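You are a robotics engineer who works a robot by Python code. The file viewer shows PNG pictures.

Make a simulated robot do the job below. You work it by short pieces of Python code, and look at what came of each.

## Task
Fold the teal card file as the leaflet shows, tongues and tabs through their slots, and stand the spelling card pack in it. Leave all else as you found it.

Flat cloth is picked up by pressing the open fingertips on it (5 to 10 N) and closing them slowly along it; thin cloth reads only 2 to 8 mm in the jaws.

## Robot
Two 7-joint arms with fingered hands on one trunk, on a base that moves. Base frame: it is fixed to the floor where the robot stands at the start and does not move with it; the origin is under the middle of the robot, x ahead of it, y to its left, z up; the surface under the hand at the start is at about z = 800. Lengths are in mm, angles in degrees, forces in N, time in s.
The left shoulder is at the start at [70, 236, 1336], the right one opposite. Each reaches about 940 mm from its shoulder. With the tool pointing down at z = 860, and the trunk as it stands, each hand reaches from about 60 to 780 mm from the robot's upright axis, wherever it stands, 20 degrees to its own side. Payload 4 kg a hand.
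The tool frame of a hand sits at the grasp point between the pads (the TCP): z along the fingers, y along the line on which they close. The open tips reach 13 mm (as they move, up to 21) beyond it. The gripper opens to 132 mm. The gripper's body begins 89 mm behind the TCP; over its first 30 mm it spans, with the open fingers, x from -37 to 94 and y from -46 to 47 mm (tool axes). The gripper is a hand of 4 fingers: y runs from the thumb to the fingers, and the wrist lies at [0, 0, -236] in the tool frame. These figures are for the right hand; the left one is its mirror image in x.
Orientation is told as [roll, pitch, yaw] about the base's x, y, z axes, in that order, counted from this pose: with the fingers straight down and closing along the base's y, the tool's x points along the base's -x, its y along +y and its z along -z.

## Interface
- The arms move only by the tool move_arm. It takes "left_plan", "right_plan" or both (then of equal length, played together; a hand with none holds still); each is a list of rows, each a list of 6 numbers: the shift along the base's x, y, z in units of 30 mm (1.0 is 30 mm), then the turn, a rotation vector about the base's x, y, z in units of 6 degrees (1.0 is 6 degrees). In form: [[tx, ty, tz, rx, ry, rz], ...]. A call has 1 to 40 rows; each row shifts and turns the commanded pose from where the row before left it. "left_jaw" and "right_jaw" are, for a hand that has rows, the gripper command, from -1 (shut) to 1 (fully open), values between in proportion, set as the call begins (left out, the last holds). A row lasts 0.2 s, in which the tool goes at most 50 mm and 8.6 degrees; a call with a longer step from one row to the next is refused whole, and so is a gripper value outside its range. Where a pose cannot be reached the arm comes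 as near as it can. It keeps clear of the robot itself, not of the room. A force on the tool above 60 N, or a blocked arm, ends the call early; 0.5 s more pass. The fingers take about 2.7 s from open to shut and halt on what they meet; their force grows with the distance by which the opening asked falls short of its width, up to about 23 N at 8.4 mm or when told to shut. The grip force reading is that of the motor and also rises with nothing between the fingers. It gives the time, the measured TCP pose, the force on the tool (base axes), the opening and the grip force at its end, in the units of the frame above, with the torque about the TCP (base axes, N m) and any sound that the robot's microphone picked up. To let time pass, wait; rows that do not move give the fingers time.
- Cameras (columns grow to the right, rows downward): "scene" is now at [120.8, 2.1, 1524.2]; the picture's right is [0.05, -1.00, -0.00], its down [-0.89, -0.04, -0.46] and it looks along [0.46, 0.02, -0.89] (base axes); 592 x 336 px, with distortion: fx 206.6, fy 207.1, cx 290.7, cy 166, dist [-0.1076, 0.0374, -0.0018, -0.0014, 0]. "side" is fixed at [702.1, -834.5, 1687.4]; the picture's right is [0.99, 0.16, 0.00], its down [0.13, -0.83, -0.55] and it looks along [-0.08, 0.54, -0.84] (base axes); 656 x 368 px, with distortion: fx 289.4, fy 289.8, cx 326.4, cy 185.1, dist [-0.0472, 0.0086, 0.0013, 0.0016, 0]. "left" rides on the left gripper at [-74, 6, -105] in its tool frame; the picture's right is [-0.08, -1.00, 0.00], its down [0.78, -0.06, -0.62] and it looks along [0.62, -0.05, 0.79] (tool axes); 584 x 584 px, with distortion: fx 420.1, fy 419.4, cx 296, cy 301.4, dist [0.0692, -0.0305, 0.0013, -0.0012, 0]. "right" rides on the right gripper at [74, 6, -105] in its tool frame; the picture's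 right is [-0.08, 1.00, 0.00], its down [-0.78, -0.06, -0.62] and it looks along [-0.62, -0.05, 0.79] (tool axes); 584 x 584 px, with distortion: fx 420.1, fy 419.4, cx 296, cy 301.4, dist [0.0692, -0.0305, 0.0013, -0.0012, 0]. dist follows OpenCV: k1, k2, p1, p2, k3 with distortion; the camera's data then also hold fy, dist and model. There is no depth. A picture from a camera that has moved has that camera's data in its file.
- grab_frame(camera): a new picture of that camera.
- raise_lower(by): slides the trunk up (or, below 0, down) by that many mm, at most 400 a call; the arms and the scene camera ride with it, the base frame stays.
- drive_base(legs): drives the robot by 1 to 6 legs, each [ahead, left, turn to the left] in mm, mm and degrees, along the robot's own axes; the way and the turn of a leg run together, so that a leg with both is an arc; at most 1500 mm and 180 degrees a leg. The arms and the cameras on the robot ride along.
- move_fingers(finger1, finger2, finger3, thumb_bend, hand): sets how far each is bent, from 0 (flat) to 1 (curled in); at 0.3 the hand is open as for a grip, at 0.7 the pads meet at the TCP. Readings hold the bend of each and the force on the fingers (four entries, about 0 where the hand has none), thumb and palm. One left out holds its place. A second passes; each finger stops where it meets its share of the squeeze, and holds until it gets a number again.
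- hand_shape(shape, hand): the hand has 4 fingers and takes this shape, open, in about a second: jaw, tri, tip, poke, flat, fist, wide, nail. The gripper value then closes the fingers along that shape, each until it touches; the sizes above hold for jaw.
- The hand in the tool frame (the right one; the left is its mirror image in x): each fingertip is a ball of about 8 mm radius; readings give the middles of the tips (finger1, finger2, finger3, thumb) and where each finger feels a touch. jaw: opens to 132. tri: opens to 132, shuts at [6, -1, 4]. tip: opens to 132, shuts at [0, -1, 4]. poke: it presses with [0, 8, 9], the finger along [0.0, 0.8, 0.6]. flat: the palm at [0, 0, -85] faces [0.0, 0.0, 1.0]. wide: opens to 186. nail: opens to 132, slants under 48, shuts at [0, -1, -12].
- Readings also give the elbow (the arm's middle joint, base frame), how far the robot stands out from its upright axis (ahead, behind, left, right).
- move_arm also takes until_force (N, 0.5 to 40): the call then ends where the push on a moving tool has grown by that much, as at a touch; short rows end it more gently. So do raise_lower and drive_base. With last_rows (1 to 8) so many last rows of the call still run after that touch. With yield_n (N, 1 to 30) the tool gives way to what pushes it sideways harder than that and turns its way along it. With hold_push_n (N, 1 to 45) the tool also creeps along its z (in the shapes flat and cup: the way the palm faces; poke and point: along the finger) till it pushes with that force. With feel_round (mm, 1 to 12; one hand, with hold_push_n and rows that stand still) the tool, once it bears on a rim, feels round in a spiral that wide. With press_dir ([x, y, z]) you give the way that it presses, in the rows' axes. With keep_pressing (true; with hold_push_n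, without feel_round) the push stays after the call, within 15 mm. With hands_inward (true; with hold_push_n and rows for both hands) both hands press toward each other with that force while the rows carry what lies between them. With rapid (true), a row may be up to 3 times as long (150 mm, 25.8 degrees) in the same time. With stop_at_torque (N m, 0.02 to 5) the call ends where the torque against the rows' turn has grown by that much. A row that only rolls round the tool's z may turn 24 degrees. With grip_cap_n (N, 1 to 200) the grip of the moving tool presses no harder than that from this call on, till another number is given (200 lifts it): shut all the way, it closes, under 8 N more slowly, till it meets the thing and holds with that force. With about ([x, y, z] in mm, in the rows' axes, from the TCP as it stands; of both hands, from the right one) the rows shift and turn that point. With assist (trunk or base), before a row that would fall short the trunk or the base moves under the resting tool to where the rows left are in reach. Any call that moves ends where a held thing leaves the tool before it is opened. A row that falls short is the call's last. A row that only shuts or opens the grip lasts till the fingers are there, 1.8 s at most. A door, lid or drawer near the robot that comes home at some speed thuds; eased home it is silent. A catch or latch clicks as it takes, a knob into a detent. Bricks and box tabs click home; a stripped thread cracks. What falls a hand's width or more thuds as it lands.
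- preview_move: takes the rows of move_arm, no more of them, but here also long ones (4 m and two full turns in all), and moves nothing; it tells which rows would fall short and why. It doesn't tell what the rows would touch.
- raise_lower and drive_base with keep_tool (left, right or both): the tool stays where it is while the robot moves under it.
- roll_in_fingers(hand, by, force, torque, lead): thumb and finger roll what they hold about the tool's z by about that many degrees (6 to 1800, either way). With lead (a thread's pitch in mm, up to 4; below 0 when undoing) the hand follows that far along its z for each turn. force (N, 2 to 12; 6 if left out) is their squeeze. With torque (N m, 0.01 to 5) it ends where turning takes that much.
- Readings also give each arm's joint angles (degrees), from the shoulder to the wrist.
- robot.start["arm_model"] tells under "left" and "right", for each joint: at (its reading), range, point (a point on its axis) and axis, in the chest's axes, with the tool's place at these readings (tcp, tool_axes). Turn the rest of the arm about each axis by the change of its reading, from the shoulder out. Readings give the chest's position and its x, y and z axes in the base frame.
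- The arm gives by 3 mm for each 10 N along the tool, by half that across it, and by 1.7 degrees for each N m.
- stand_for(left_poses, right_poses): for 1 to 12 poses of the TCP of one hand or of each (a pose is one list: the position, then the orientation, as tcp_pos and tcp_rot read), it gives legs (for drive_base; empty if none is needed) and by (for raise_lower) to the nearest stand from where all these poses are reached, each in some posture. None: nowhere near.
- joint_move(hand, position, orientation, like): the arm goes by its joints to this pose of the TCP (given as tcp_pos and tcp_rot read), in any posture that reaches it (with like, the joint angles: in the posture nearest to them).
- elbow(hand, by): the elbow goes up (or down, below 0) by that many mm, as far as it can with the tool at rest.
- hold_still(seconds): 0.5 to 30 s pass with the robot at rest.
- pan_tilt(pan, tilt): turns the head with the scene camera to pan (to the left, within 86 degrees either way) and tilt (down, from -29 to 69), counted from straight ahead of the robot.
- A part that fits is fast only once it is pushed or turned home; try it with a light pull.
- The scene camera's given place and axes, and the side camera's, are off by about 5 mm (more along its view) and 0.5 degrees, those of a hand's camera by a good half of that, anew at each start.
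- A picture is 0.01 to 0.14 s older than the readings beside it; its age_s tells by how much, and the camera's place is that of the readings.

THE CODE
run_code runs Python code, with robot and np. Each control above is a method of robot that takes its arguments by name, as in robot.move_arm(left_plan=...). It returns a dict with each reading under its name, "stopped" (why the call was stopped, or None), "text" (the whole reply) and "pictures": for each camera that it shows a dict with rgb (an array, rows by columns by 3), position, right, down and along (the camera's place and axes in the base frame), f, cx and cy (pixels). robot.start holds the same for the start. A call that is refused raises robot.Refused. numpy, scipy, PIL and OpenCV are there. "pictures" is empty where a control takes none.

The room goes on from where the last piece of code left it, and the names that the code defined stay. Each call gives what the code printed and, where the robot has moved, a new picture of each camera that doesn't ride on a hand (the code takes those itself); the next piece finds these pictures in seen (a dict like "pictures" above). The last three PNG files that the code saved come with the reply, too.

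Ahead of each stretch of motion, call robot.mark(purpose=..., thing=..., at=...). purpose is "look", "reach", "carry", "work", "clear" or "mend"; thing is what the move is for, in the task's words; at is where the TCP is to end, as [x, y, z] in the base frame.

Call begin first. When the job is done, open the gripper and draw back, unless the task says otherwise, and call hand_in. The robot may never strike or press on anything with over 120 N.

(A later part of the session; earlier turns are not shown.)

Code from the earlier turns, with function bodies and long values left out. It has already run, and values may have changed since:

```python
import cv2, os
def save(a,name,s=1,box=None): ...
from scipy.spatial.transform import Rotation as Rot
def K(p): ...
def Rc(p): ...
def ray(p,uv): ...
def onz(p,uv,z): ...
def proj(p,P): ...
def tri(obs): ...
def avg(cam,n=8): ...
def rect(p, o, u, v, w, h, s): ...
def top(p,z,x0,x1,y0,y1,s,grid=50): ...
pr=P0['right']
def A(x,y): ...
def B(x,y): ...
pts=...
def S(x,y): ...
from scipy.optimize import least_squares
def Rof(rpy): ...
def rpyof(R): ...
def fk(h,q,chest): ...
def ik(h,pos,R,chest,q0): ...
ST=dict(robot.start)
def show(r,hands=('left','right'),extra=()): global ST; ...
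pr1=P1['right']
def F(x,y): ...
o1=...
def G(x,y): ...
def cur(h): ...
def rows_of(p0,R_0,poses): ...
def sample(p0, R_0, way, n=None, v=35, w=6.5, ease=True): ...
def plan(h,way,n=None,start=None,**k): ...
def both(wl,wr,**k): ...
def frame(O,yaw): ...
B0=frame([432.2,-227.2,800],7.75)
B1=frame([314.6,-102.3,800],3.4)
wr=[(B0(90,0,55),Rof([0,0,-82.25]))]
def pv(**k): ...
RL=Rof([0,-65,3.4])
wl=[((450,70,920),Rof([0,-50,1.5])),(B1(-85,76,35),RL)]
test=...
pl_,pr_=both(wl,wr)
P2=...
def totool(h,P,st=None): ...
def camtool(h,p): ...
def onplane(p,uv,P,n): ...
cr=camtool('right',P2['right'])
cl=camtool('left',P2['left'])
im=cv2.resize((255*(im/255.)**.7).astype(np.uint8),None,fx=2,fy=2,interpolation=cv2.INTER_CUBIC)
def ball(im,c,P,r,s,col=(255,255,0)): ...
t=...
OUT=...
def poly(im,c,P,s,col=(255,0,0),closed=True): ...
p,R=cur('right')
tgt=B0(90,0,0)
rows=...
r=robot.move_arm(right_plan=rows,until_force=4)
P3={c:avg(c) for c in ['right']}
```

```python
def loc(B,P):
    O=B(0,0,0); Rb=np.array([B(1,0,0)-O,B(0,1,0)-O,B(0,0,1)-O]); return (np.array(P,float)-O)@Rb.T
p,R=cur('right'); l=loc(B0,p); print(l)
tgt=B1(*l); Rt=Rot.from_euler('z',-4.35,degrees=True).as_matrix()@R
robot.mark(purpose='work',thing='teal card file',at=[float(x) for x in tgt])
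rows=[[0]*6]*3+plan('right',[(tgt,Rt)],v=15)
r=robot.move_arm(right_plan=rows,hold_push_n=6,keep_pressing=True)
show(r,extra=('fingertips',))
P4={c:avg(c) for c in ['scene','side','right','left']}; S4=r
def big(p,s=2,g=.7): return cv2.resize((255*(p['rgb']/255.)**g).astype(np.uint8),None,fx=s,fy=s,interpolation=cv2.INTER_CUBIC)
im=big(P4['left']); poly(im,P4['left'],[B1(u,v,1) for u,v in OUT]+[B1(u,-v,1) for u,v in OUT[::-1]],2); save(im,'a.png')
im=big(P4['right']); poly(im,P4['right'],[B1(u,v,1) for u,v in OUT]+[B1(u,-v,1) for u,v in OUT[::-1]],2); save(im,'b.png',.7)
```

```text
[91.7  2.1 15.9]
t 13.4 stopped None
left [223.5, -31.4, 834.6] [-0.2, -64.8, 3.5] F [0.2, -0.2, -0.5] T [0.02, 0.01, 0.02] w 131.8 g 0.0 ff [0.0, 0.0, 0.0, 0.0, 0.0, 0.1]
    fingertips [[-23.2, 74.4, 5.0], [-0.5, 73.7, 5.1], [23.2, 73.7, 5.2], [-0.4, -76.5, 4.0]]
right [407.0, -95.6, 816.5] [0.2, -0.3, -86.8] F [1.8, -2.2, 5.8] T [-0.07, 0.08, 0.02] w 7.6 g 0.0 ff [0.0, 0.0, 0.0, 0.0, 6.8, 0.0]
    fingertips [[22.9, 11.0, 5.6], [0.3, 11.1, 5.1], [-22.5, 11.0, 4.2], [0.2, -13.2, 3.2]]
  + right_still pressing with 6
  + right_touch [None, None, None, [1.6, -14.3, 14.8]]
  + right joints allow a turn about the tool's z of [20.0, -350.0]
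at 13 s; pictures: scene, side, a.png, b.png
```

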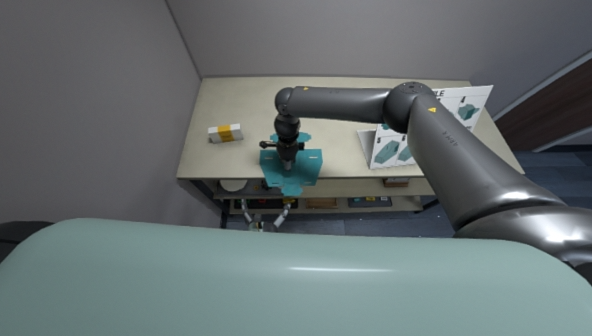

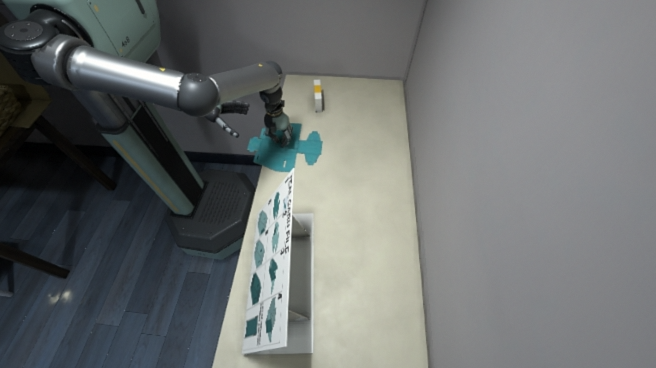

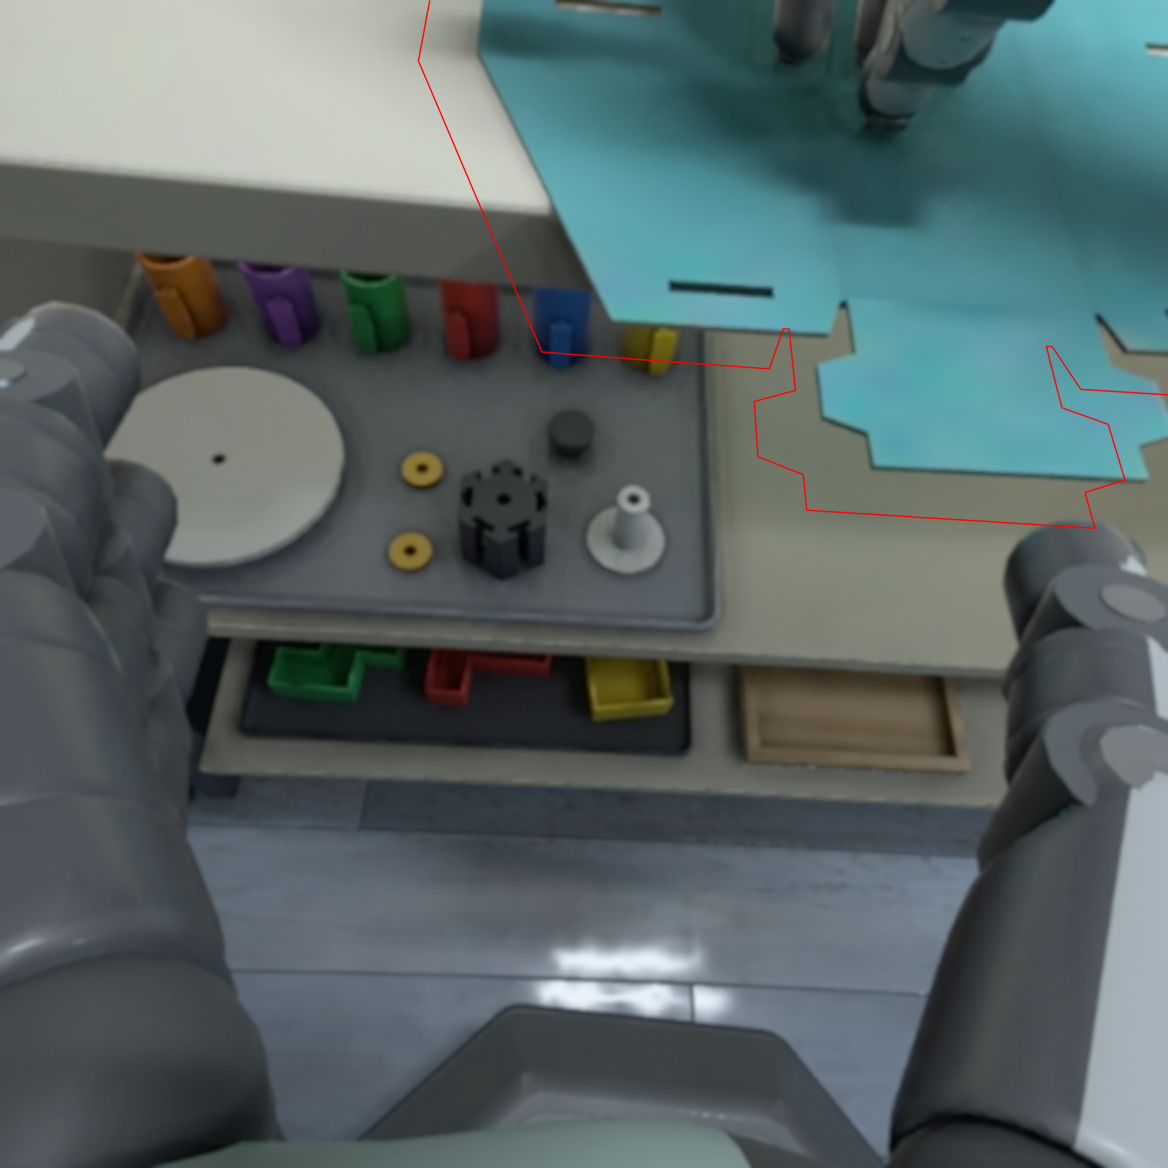

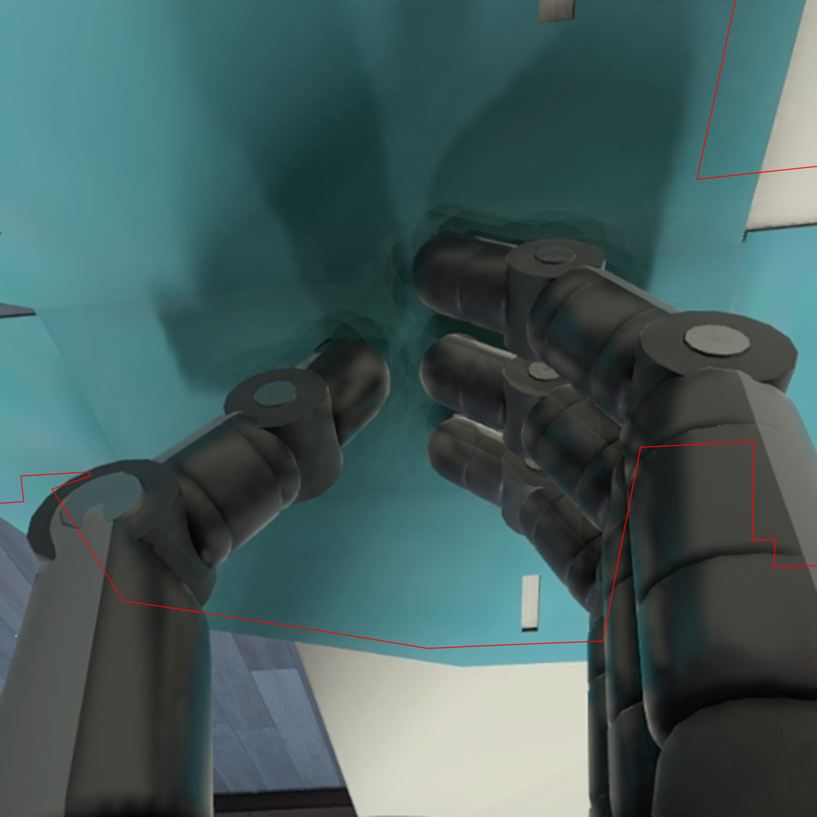

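```python
ZT=800.3; TH=1.4
def H2(x,y): return (x/2-.25,y/2-.25)
def I14(x,y): return (x/1.4-.14,y/1.4-.14)
CAL={'left':np.zeros(6),'right':np.zeros(6)}
def corr(p,c):
    q=dict(p); R=Rc(p); q['position']=p['position']+c[:3]@R
    R2=Rot.from_rotvec(np.radians(c[3:6])).as_matrix()@R
    q['right'],q['down'],q['along']=R2; return q
M=dict(backT=(246,34.8),wing_lo1=(189.3,75),wing_hi1=(228.7,75),tab_lo1=(198.5,88.3),tab_hi1=(219.3,88.3),side_back=(150.2,127),side_knee=(86.4,127),side_f1=(-12.6,88),side_f0=(-12.6,36),frontT=(-50.5,30.3),tong_hi1=(-37.5,40),tong_lo1=(-22.4,40),tong_lo0=(-18.4,30.5),tong_hi0=(-41.5,30.4),back0=(150.3,34.3),notch=(0,31.3))
def mk(k):
    s=1 if 'L' in k else -1
    b=k.replace('L','').replace('R',''); return (M[b][0],s*M[b][1]) if b in M else None
obs=[]
for k,v in pts.items():
    if mk(k): obs.append(('right',pr,0,mk(k),v))
for k,v in o1.items(): obs.append(('right',pr1,0,mk(k),v))
for m,v in [(mk('notchL'),(92,249)),(mk('back0L'),(962,160)),(mk('notchR'),(217,543)),(mk('sideR_knee'),(620,793)),((-2.4,48.6),(33,135)),((1.5,48.6),(51,134)),(mk('sideR_f0'),(177,557)),(mk('tongR_lo0'),(141,544))]: obs.append(('right',P2['right'],0,m,H2(*v)))
for m,v in [(mk('back0L'),(769,188)),(mk('sideR_knee'),(457,697)),((108,-74),(525,593)),((113.6,-74),(544,593)),((108,-106),(525,657)),((113.6,-106),(542,657)),(mk('tongR_lo0'),(23,509))]: obs.append(('right',P3['right'],0,m,G(*v)))
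for m,v in [(mk('back0L'),(744,231)),(mk('sideR_knee'),(461,666)),((108,-74),(522,575)),((113.6,-74),(540,575)),((108,-106),(522,631)),((113.6,-106),(538,631)),(mk('notchL'),(35,313)),((108,74),(538,22)),((113.6,74),(573,19))]: obs.append(('right',P4['right'],1,m,I14(*v)))
for m,v in [(mk('sideL_knee'),(479,51)),(mk('sideL_f1'),(609,319)),(mk('sideL_f0'),(829,332)),(mk('notchL'),(844,300)),(mk('tongL_lo1'),(816,364)),(mk('tongL_hi1'),(823,416)),(mk('frontTL'),(873,466)),(mk('frontTR'),(1147,478)),(mk('notchR'),(1097,314)),(mk('sideR_f0'),(1128,349)),((1.5,74.4),(669,281)),((-2.4,48.6),(773,297)),((108,74),(662,14)),((108,106),(556,9))]: obs.append(('left',P4['left'],1,m,H2(*v)))
obs.append(('left',P2['left'],0,mk('sideL_f1'),G(768,78)))
def res(x):
    Bs=[frame([x[12],x[13],ZT],x[14]),frame([x[15],x[16],ZT],x[17])]; s=x[18]
    out=[]
    for h,p,b,m,uv in obs:
        c=corr(p,x[:6] if h=='right' else x[6:12]); out+=list(proj(c,Bs[b](m[0]*s,m[1]*s,TH))[0]-uv)
    return np.r_[np.array(out)/1.2,x[:3]/2,x[3:6]/.4,x[6:9]/2,x[9:12]/.4,(s-1)/.01]
x0=np.r_[np.zeros(12),432,-227,7.75,324,-112,5,1]
sol=least_squares(res,x0,loss='soft_l1'); x=sol.x
np.set_printoptions(precision=2)
print(x, x[18]); print(np.round(sol.fun[:-13].reshape(-1,2)*1.2,1).T)
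CAL['right']=x[:6]; CAL['left']=x[6:12]
BP=np.array([x[15],x[16],x[17]]); B2=frame([BP[0],BP[1],ZT],BP[2])
cl4=corr(P4['left'],CAL['left']); cr4=corr(P4['right'],CAL['right'])
print('edge',loc(B2,onz(cl4,[H2(2,160),H2(548,213)],ZT)),loc(B2,onz(cr4,[I14(295,644),I14(357,816)],ZT)))
print('thumb',loc(B2,cur('right')[0]+cur('right')[1]@np.array([1.6,-14.3,14.8])))
```

```text
[   1.22   -0.05    1.62    0.36   -0.16    0.08    0.9     1.7    -3.64   -0.18    0.32    0.24  434.93 -225.31    7.87  327.72 -116.62    4.41    1.  ] 1.0004828730656359
[[ 0.1 -0.1 -0.1 -0.2 -0.1 -0.   0.2 -0.1 -0.3  0.3 -0.2  0.  -0.1  0.  -0.5  0.2  0.1  0.4 -0.5 -0.1 -0.6 -0.4 -0.6  0.2 -0.1 -0.1  0.5 -0.5 -0.5  0.3 -0.7
  -0.8  0.7  0.1 -0.3  1.   1.1  1.1  1.   0.9  0.5 -0.7  2.   2.8 -1.8  1.  -1.9 -1.7 -1.7  3.3  0.4  0.7  0.3  0.7 -0.9 -1.3  1.6  0.3 -0.  -0.5 -0.5  0.7
   0.4 -0.  -0.8  1.5  0.2 -0.3  0.3  0.  -0.   0.3 -0.5  0.1 -0.4  0.5  0.5 -0.5 -0.7]
 [ 0.1 -0.4  0.2  0.1 -0.1 -0.2 -0.3 -0.1  0.1  0.   0.2  0.   0.2 -0.2 -0.2 -0.1 -0.2 -0.2  0.4 -0.4 -0.1  0.1 -0.2  0.   0.1  0.2 -0.1 -0.2  0.2  0.5 -0.
   0.3 -0.2 -0.4  0.8  2.5  0.7  0.7  0.5 -0.8 -1.6  0.2 -2.1 -1.   0.1 -0.2  1.  -1.7  2.4  0.5  0.1 -0.5  0.9  0.3  1.6  1.2 -0.1 -0.3 -1.   0.1 -0.5 -1.5
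   0.3 -0.6 -2.1  0.6  0.9 -2.   0.2 -0.  -0.3  0.8 -1.9  0.6 -0.2  1.   1.8 -0.5 -0.4]]
edge [[ 25.58 236.4    0.  ]
 [ 23.68 104.59   0.  ]] [[  25.92 -107.89    0.  ]
 [  23.79 -269.93    0.  ]]
thumb [66.45 16.69  1.34]
at 13 s; pictures: none, as the robot has not moved
```

```python
np.set_printoptions(precision=1)
def RB(yaw,R): return Rot.from_euler('z',yaw,degrees=True).as_matrix()@R
def Ry(a): return Rot.from_euler('y',a,degrees=True).as_matrix()
def Rx(a): return Rot.from_euler('x',a,degrees=True).as_matrix()
def Rz(a): return Rot.from_euler('z',a,degrees=True).as_matrix()
RR=RB(BP[2],Ry(3)@Rof([0,0,-90])); RL=Rof([0,-65,BP[2]])
TIP=np.array([-.4,-76.5,4.])
def thumb_at(u,v,h): return (B2(u,v,h)-RL@TIP,RL)
wl=[thumb_at(-80,0,-8),thumb_at(-62,0,-24),thumb_at(-40,0,-24)]
l=loc(B2,cur('right')[0]); print(l)
wr=[(B2(l[0]+1,l[1]-2,l[2]+5),None),(B2(85,2,l[2]+5),RR),(B2(85,0,l[2]+2),RR)]
pl_=plan('left',wl,8); pr_=plan('right',wr,8,v=10)
print(pv(left_plan=pl_,right_plan=pr_))
robot.mark(purpose='reach',thing='teal card file front flap',at=[float(x) for x in wl[-1][0]])
r=robot.move_arm(left_plan=pl_,right_plan=pr_); show(r)
robot.mark(purpose='work',thing='teal card file',at=[float(x) for x in B2(85,0,15.5)])
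r=robot.move_arm(right_plan=[[0]*6]*4,hold_push_n=12,keep_pressing=True); show(r)
def tips(h,B=None):
    p,R=cur(h); T=p+np.array(ST[h+'_fingertips'])@R.T
    return T if B is None else loc(B,T)
print(tips('left',B2),tips('right',B2))
def cam(h,n=6):
    p=avg(h,n); return corr(p,CAL[h]) if h in CAL else p
def model(B,fr=0,sl=0,sr=0,bk=0,wl=0,wr=0,tl=0,tr=0):
    # polygons of the folded blank; angles in degrees
    r=np.radians; z0=TH/2; out={}
    out['base']=[(0,32,z0),(150,32,z0),(150,-32,z0),(0,-32,z0)]
    f=[(0,30.4),(18.4,30.4),(22.4,40),(37.5,40),(41.5,30.4),(50.5,30.4)]; f=f+[(a,-b) for a,b in f[::-1]]
    out['front']=[(-a*np.cos(r(fr)),b,z0+a*np.sin(r(fr))) for a,b in f]
    for n,s,an in (('L',1,sl),('R',-1,sr)):
        g=lambda u,d:(u,s*(32+d*np.cos(r(an))),z0+d*np.sin(r(an)))
        out['side'+n]=[g(*q) for q in [(0,0),(-12.6,4),(-12.6,56),(86.4,95),(150,95),(150,0)]]
        out['fs'+n]=[g(*q) for q in [(-2.4,16.6),(-2.4,42.4),(1.5,42.4),(1.5,16.6)]]
        out['bs'+n]=[g(*q) for q in [(108,42),(108,74),(113.6,74),(113.6,42)]]
    e=np.array([np.cos(r(bk)),0,np.sin(r(bk))]); nn=np.array([-np.sin(r(bk)),0,np.cos(r(bk))]); o=np.array([150.6,0,z0]); y=np.array([0,1.,0])
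    out['back']=[o+a*e+b*y for a,b in [(0,34.5),(95.4,34.8),(95.4,-34.8),(0,-34.5)]]
    for n,s,w,t in (('L',1,wl,tl),('R',-1,wr,tr)):
        d1=s*y*np.cos(r(w))+nn*np.sin(r(w)); d2=s*y*np.cos(r(w+t))+nn*np.sin(r(w+t)); h0=o+s*y*35; h1=h0+40*d1
        out['wing'+n]=[h0+28.4*e,h1+38.6*e,h1+78.2*e,h0+88.4*e]
        out['tab'+n]=[h1+44.9*e,h1+13.3*d2+47.9*e,h1+13.3*d2+68.7*e,h1+72.4*e]
    return {k:np.array([B(*q) for q in v]) for k,v in out.items()}
def overlay(c,m,s=2,g=.7,keys=None):
    im=big(c,s,g)
    for k,P in m.items():
        if keys is None or k in keys: poly(im,c,P,s)
    return im
c5=cam('left'); save(overlay(c5,model(B2)),'a.png')
```

```text
[80.7 14.9 16.2]
['every row is in reach']
t 15.5 stopped None
left [278.7, -42.0, 777.4] [-0.2, -64.7, 4.6] F [-0.8, 0.0, 0.5] T [-0.01, 0.0, 0.01] w 131.8 g 0.1 ff [0.0, 0.1, 0.0, 0.0, 0.0, 0.0]
right [410.1, -110.5, 815.9] [-2.7, 0.3, -85.7] F [0.5, -0.4, 1.5] T [-0.01, -0.05, -0.02] w 6.5 g 0.0 ff [0.1, 0.4, 1.2, 0.0, 0.1, 0.1]
  + right_touch [None, [-4.2, 9.2, 14.5], [-25.2, 9.8, 14.1], None]
  + left joints allow a turn about the tool's z of [280.0, -90.0]
  + right joints allow a turn about the tool's z of [30.0, -350.0]
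t 16.8 stopped None
left [278.8, -42.2, 777.0] [-0.2, -64.7, 4.6] F [-0.2, 0.7, -0.4] T [0.0, -0.01, 0.04] w 131.8 g 0.1 ff [0.0, 0.0, 0.0, 0.0, 0.0, 0.0]
right [410.9, -109.5, 816.5] [-2.5, 0.3, -85.7] F [1.5, -2.2, 11.4] T [-0.13, -0.12, -0.02] w 6.0 g 0.1 ff [3.2, 2.7, 6.0, 0.1, 0.1, 0.1]
  + left_mean force [-0.26, 0.25, -0.22]
  + right_mean force [0.56, -1.58, 10.12]
  + right_still pressing with 12
  + right_touch [[22.1, 8.5, 14.3], [-0.8, 9.0, 13.9], [-23.2, 7.6, 13.8], None]
  + right joints allow a turn about the tool's z of [30.0, -350.0]
[[-28.6 152.4  -4.6]
 [-38.2 151.7 -25.1]
 [-48.3 151.6 -46.6]
 [-39.2   1.5 -24.5]] [[ 93.3  22.9  11.2]
 [ 93.    0.8  10.3]
 [ 93.2 -22.   10.2]
 [ 70.6   1.   12.2]]
at 17 s; pictures: scene, side, a.png
```

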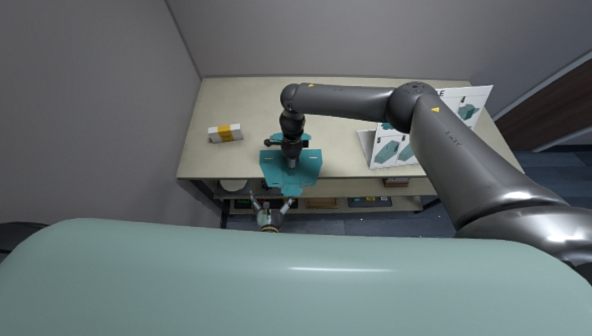

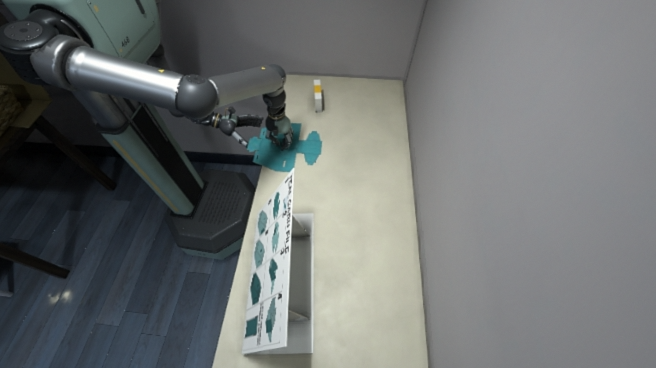

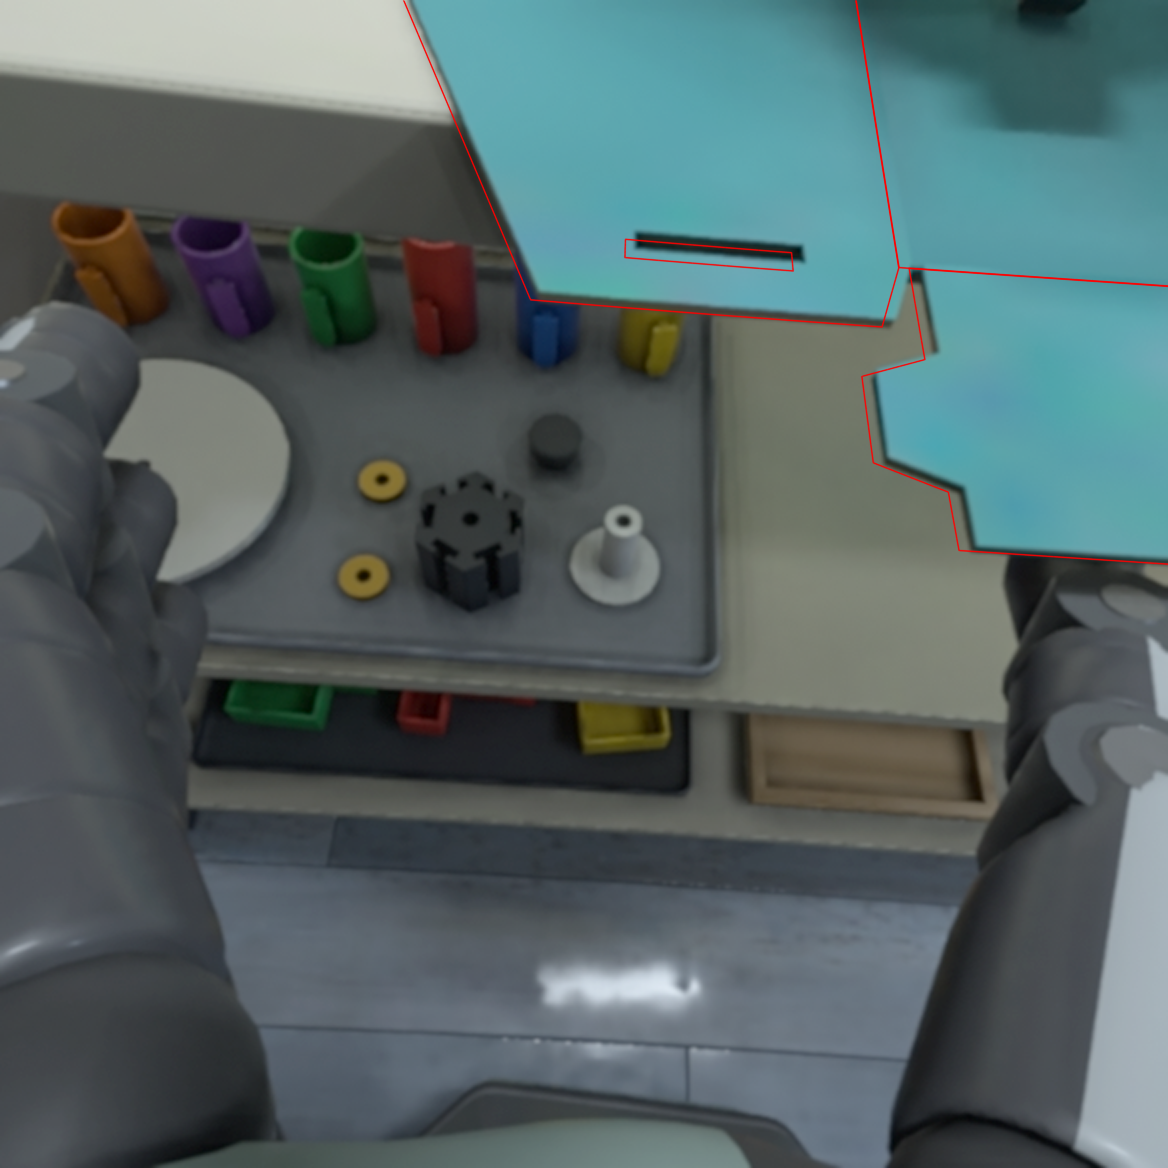

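```python
def arc(a,rho=38):
    r=np.radians(a); return (-rho*np.cos(r)-9.7*np.sin(r),0,.7+rho*np.sin(r)-9.7*np.cos(r))
poses=[thumb_at(-39,0,-17)]+[thumb_at(*arc(a)) for a in (0,10,20,30,40,50,60,70,79,86,91,95)]
poses+= [poses[-1]]*3
robot.mark(purpose='work',thing='teal card file front flap',at=[float(x) for x in poses[-1][0]])
r=robot.move_arm(left_plan=rows_of(*cur('left'),poses)); show(r)
print(tips('left',B2))
c6=cam('left'); d6=cam('right'); save(overlay(c6,model(B2,fr=95)),'a.png'); save(overlay(d6,model(B2,fr=95)),'b.png',.7)
```

```text
t 20.1 stopped None
left [310.2, -41.8, 842.6] [-0.3, -65.2, 4.6] F [-0.9, -0.3, 0.0] T [-0.04, 0.01, -0.02] w 131.9 g 0.1 ff [0.0, 0.0, 0.1, 0.0, 0.6, 0.0]
right [409.6, -109.4, 817.1] [-2.6, 0.2, -85.7] F [-1.6, -3.1, 12.7] T [-0.1, -0.09, -0.05] w 8.0 g 0.0 ff [3.0, 4.9, 5.0, 0.0, 0.0, 0.0]
  + left_mean force [-0.51, -0.22, -0.27]
  + left_touch [None, None, None, [-2.4, -76.6, 12.0]]
  + right_mean force [-1.06, -1.61, 13.24]
  + right_still pressing with 12
  + right_touch [[22.4, 9.9, 14.1], [-1.2, 9.8, 14.2], [-24.1, 10.2, 14.0], None]
  + left joints allow a turn about the tool's z of [270.0, -90.0]
[[  2.7 150.4  61.1]
 [ -6.8 149.6  40.5]
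 [-16.6 149.6  18.9]
 [ -8.   -0.6  41.2]]
at 20 s; pictures: scene, side, a.png, b.png
```

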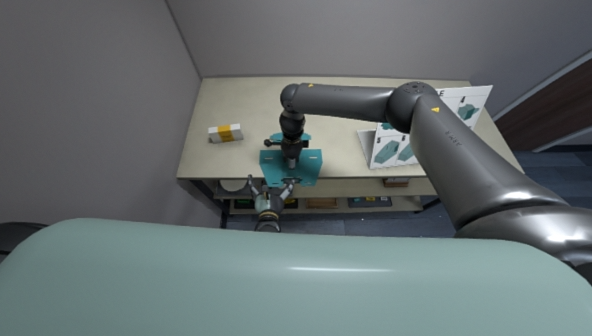

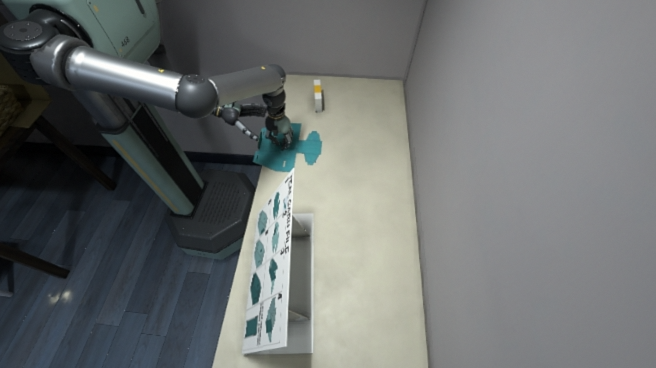

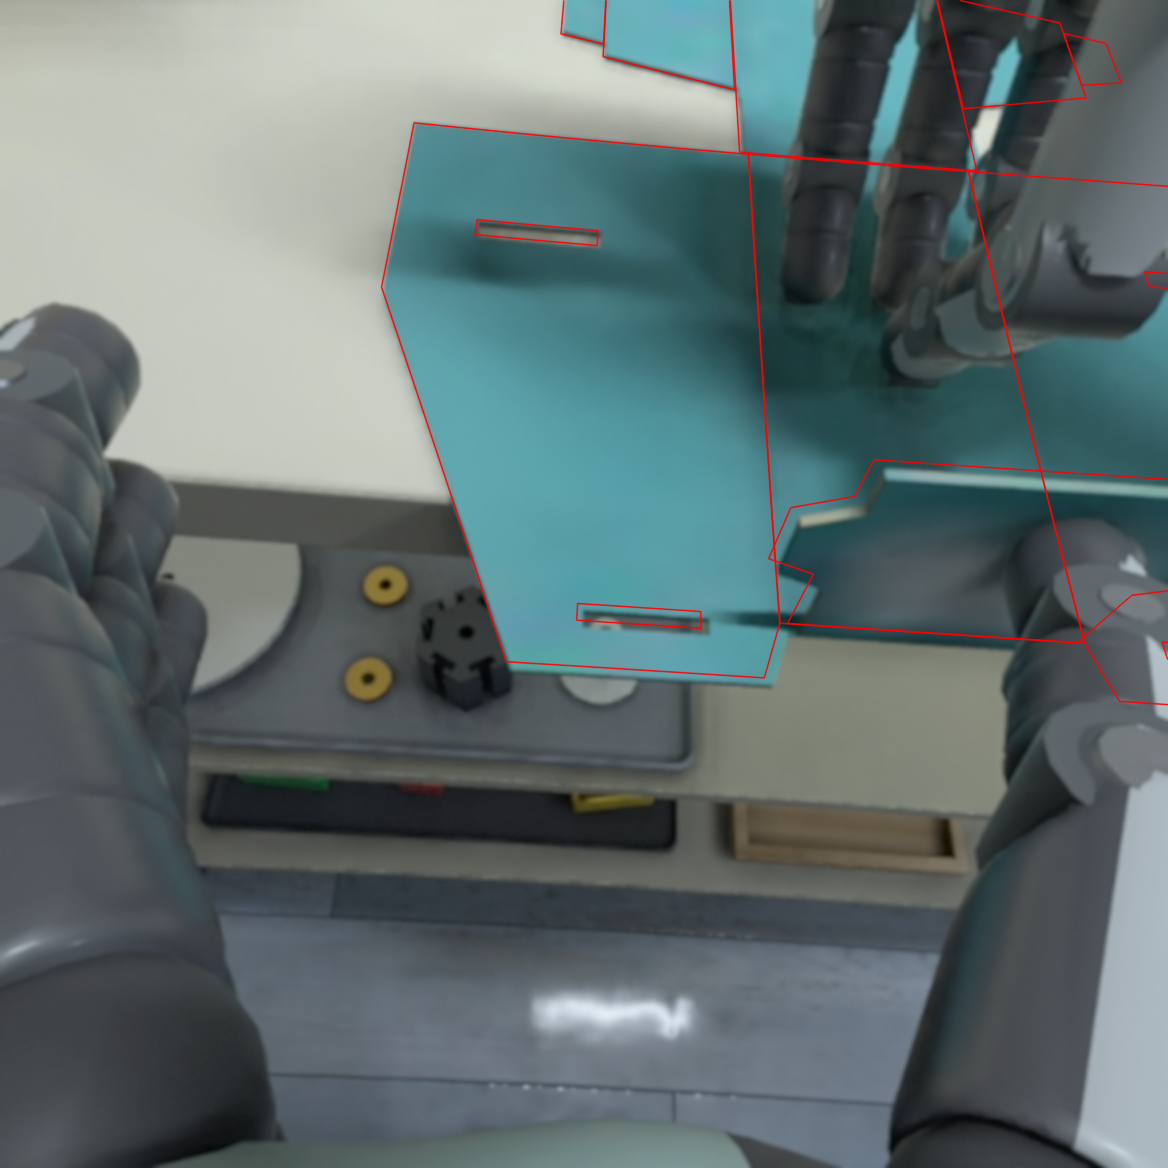

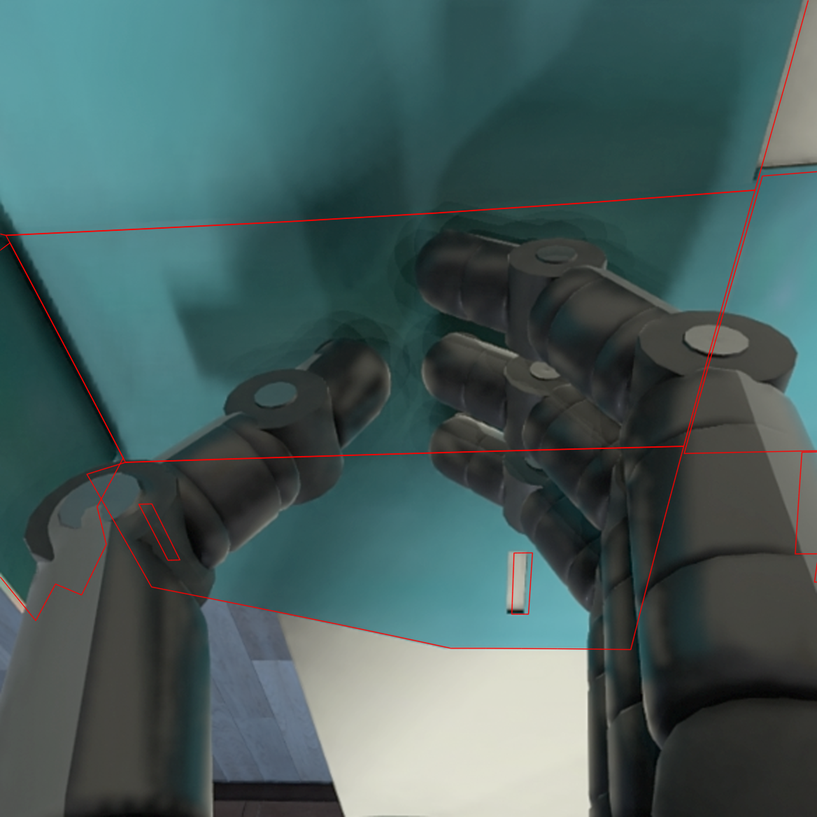

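```python
poses=[thumb_at(-12,0,40),thumb_at(-20,0,39),thumb_at(-27,0,37),thumb_at(-27,0,37)]
robot.mark(purpose='work',thing='teal card file front flap',at=[float(x) for x in poses[-1][0]])
r=robot.move_arm(left_plan=rows_of(*cur('left'),poses)); show(r)
print(tips('left',B2))
c7=cam('left',10); save(overlay(c7,model(B2,fr=85)),'a.png')
def zoom(p,box,s,name=None,g=.7):
    a=(255*(p['rgb']/255.)**g).astype(np.uint8)[box[1]:box[3],box[0]:box[2]]
    a=cv2.resize(a,None,fx=s,fy=s,interpolation=cv2.INTER_CUBIC)
    if name: save(a,name)
    return a
def Z(box,s): return lambda x,y:(box[0]+(x+.5)/s-.5,box[1]+(y+.5)/s-.5)
zoom(c6,(240,200,584,360),4,'b.png'); zoom(c7,(240,200,584,360),4,'c.png')
```

```text
t 21.7 stopped None
left [293.8, -43.4, 838.2] [1.0, -65.2, 3.5] F [0.2, 0.1, -0.4] T [-0.01, 0.0, -0.02] w 131.9 g 0.1 ff [0.1, 0.1, 0.0, 0.0, 0.4, 0.0]
right [409.6, -109.4, 817.0] [-2.6, 0.3, -85.8] F [-0.3, -2.4, 12.7] T [-0.09, -0.07, -0.01] w 8.1 g 0.1 ff [2.9, 5.1, 4.9, 0.0, 0.1, 0.0]
  + left_touch [None, None, None, [-6.5, -75.5, 9.8]]
  + right_still pressing with 12
  + right_touch [[22.7, 9.8, 14.1], [-1.0, 10.5, 14.4], [-23.7, 9.9, 14.2], None]
  + left joints allow a turn about the tool's z of [270.0, -90.0]
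[[-13.9 149.9  57.4]
 [-23.3 149.3  36.8]
 [-33.2 149.5  15.2]
 [-24.4  -0.9  36. ]]
at 22 s; pictures: scene, side, a.png, b.png, c.png
```

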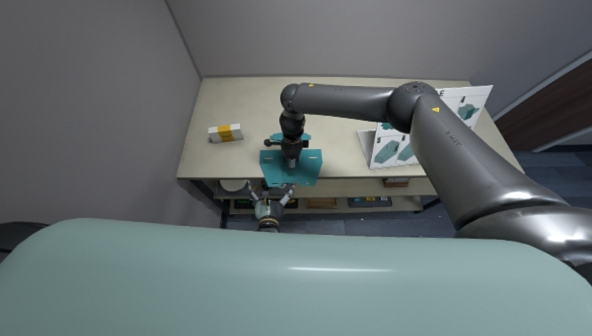

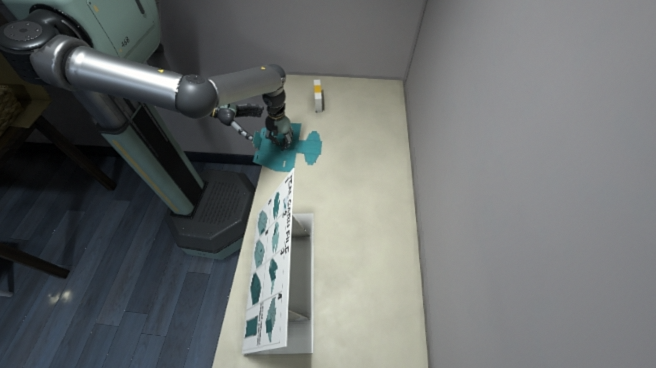

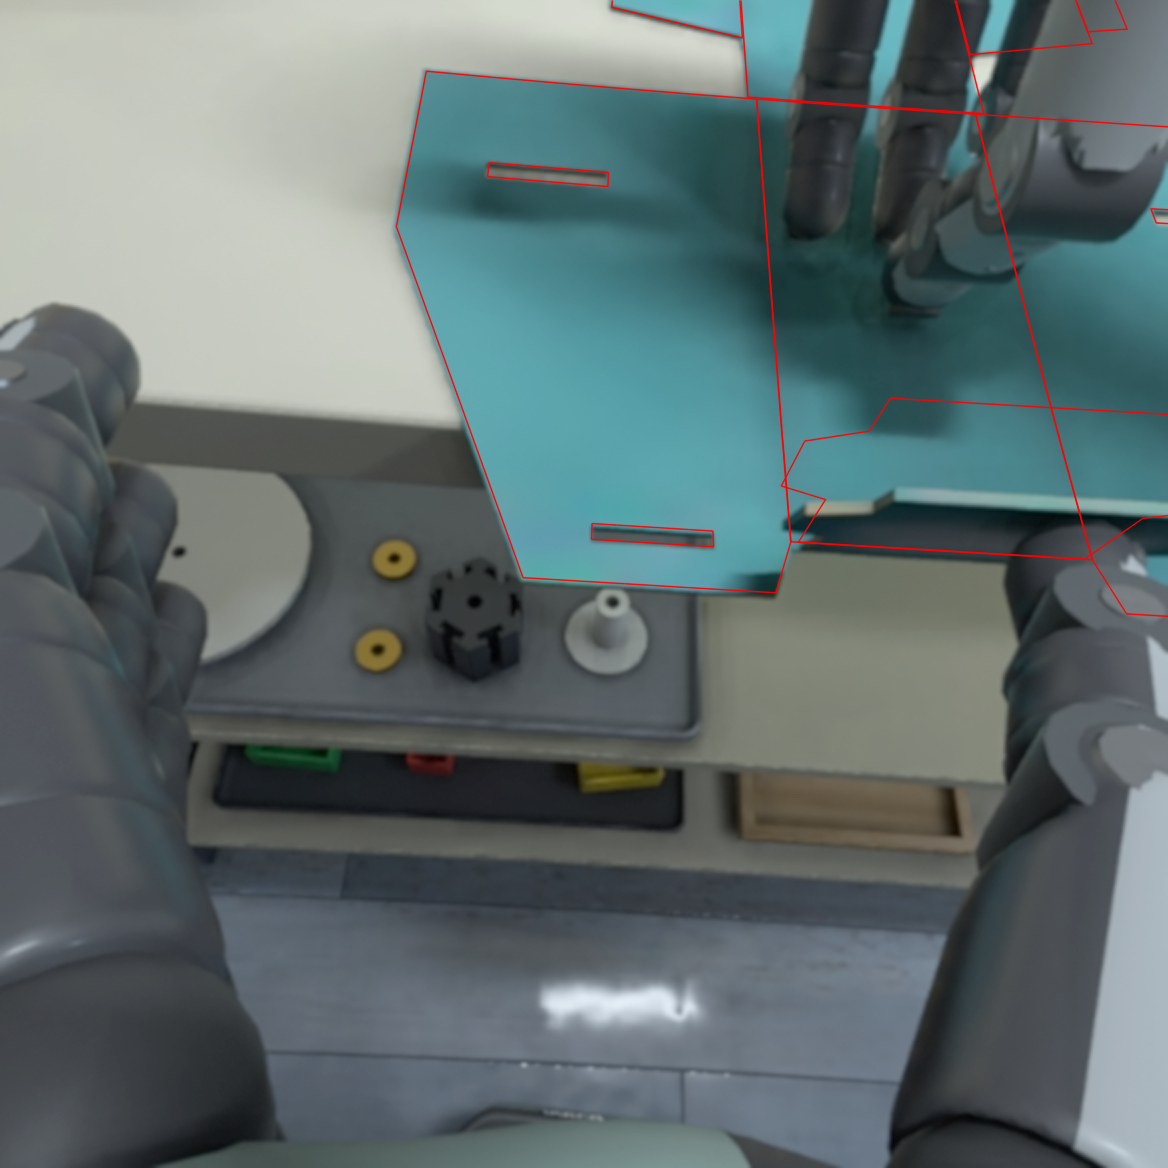

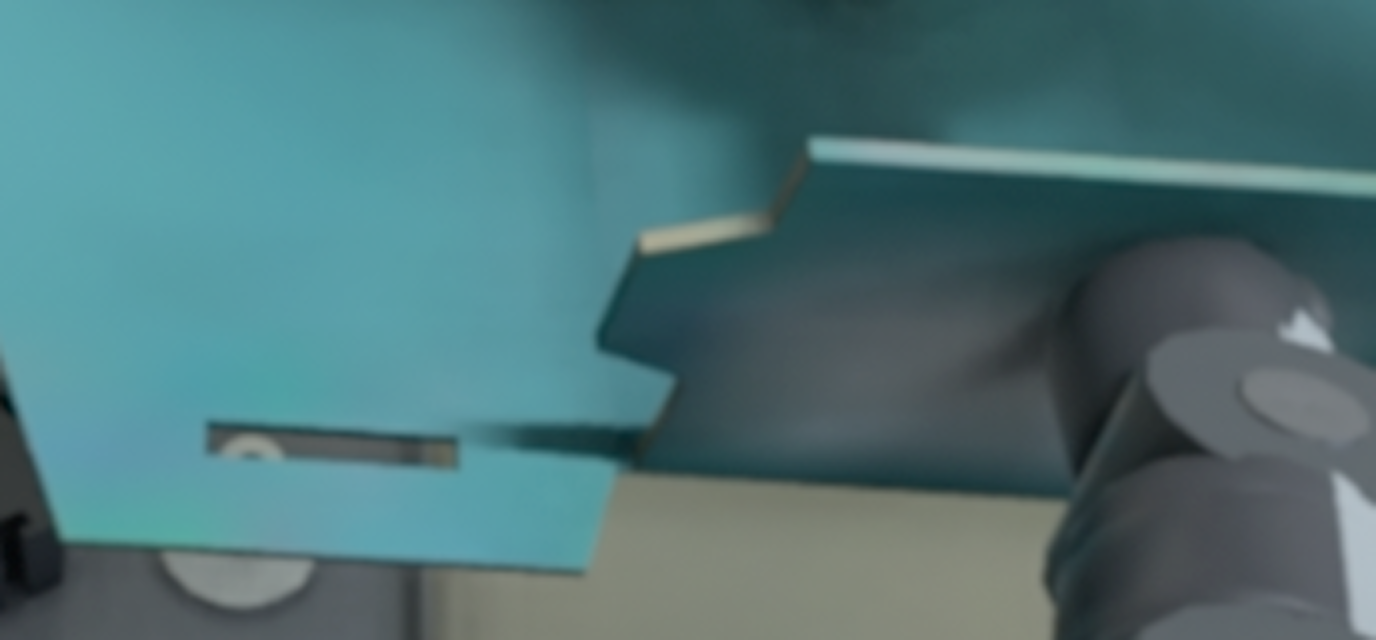

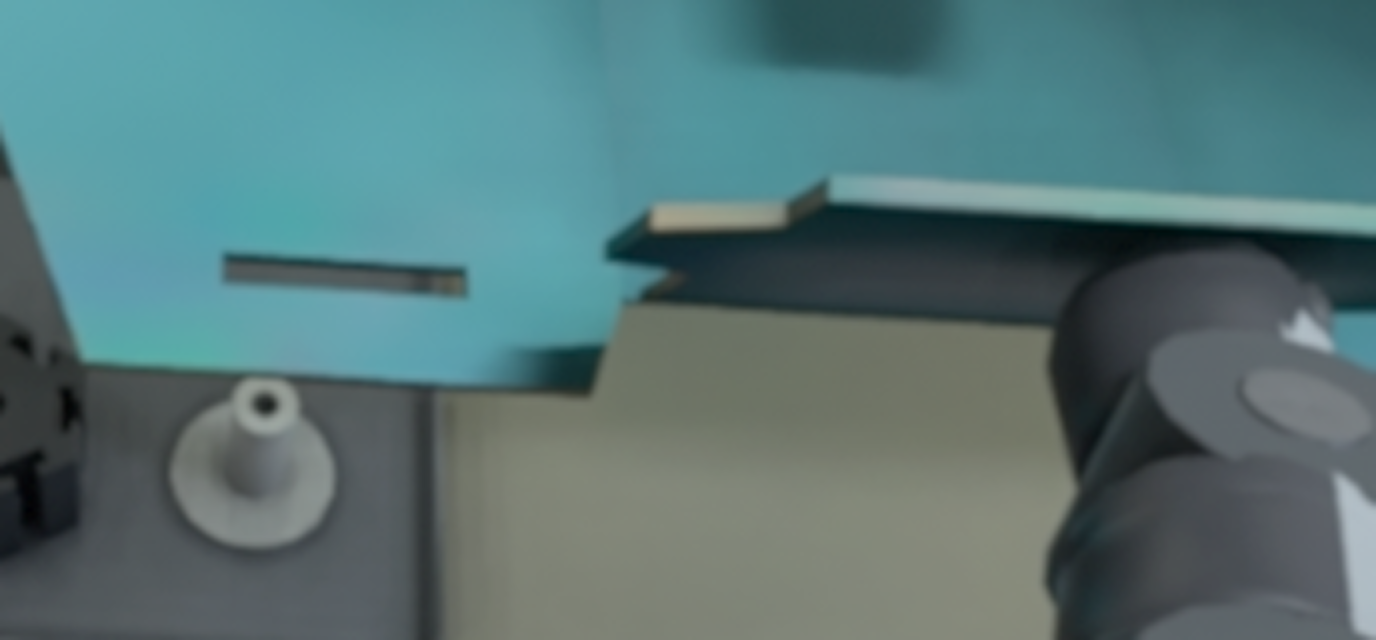

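```python
r=robot.grab_frame(camera='left'); print([k for k in r.keys()]); print(r['text'])
def fitpose(c,obs,B0p,free,ang,prior=(2,2,1.5,.5,.5,.7)):
    # obs: (key, index, uv); B0p: (x,y,yaw)
    def mkB(x):
        Rm=Rz(B0p[2]+x[5])@Ry(x[4])@Rx(x[3]); O=np.array([B0p[0],B0p[1],ZT])+x[:3]
        return lambda u,v,h: O+Rm@np.array([u,v,h],float)
    def f(x):
        a=dict(ang); a.update(zip(free,x[6:])); m=model(mkB(x),**a)
        e=[proj(o[3] if len(o)>3 else c,m[o[0]][o[1]])[0]-o[2] for o in obs]
        return np.r_[np.ravel(e)/.7,x[:6]/np.array(prior)]
    s=least_squares(f,np.r_[np.zeros(6),[ang[k] for k in free]],loss='soft_l1')
    a=dict(ang); a.update(zip(free,s.x[6:]))
    print('pose d',s.x[:6],{k:round(float(a[k]),1) for k in free},'res',np.round(np.hypot(*(s.fun[:-6].reshape(-1,2).T))*.7,1))
    return mkB(s.x),a
z=Z((240,200,584,360),4)
o6=[('front',5,z(809,149)),('front',4,z(771,222)),('front',3,z(638,243)),('front',2,z(596,341)),('sideL',1,z(586,572)),('sideL',2,z(63,542)),('fsL',2,z(207,424)),('fsL',0,z(458,471)),('sideL',3,H2(382,287)),('sideL',4,H2(414,123)),('wingL',0,H2(735,89))]
fitpose(c6,o6,BP,['fr'],dict(fr=94))
o7=[('front',5,z(828,190)),('front',4,z(787,216)),('front',3,z(651,218)),('front',2,z(607,253)),('sideL',1,z(590,393)),('sideL',2,z(83,361)),('fsL',2,z(222,255)),('fsL',0,z(467,299)),('sideL',3,H2(396,226)),('sideL',4,H2(426,71)),('wingL',0,H2(742,38))]
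fitpose(c7,o7,BP,['fr'],dict(fr=70))
```

```text
['stopped', 'text', 'taken', 'pictures']
taken
pose d [-1.5 -1.4  0.3  0.1 -0.3  0.3] {'fr': 93.6} res [0.9 0.3 0.8 0.8 0.6 0.2 0.3 0.7 1.8 0.3 0.5]
pose d [-1.1 -0.   0.1  0.2 -0.1 -0.1] {'fr': 67.5} res [0.6 0.7 0.3 1.3 0.4 0.3 0.5 0.3 0.5 0.3 0.5]
at 22 s; pictures: none, as the robot has not moved
```

```python
CMD={'left':cur('left'),'right':cur('right')}
def endpose(p,R,rows):
    for w in rows: p=p+30*np.array(w[:3]); R=Rot.from_rotvec(np.radians(6*np.array(w[3:]))).as_matrix()@R
    return p,R
def go(left=None,right=None,quiet=False,**k):
    # left/right: lists of absolute poses (pos,R), one per row
    kw={}
    n=max(len(left or []),len(right or []))
    for h,ps in (('left',left),('right',right)):
        if ps is not None:
            ps=list(ps)+[ps[-1]]*(n-len(ps)); kw[h+'_plan']=rows_of(*CMD[h],ps)
    r=robot.move_arm(**kw,**k); show(r,() if quiet else ('left','right'))
    for h in ('left','right'):
        if h+'_plan' in kw:
            CMD[h]=cur(h) if (r['stopped'] or 'hold_push_n' in k) else endpose(*CMD[h],kw[h+'_plan'])
    return r
def path(h,way,n=None,**k): return sample(*CMD[h],way,n,**k)
poses=[thumb_at(*arc(a)) for a in (76,88,100,112,123,132,138,141,141,141)]
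robot.mark(purpose='work',thing='teal card file front flap',at=[float(x) for x in poses[-1][0]])
r=go(left=poses); print(tips('left',B2))
c8=cam('left'); d8=cam('right'); save(overlay(c8,model(B2,fr=140)),'a.png'); save(overlay(d8,model(B2,fr=140)),'b.png',.7)
```

```text
t 23.8 stopped None
left [340.5, -38.6, 833.6] [-0.4, -65.1, 4.6] F [-0.7, -0.4, 1.1] T [-0.02, 0.0, -0.06] w 131.9 g 0.0 ff [0.0, 0.0, 0.1, 0.0, 0.7, 0.0]
right [410.1, -109.4, 817.1] [-2.6, 0.3, -85.8] F [-0.9, -0.7, 11.8] T [-0.12, -0.08, -0.03] w 8.6 g 0.0 ff [1.9, 2.5, 6.6, 0.1, 0.0, 0.0]
  + left_mean force [-0.61, 0.42, 0.05]
  + left_touch [None, None, None, [4.0, -75.8, 11.1]]
  + right_mean force [-0.35, -0.62, 10.78]
  + right_still pressing with 12
  + right_touch [[21.1, 11.5, 14.5], [-2.1, 9.6, 14.2], [-24.4, 10.4, 14.3], None]
  + left joints allow a turn about the tool's z of [270.0, -90.0]
[[ 33.3 151.2  52. ]
 [ 23.8 150.5  31.4]
 [ 13.9 150.5   9.9]
 [ 22.3   0.3  32.2]]
at 24 s; pictures: scene, side, a.png, b.png
```

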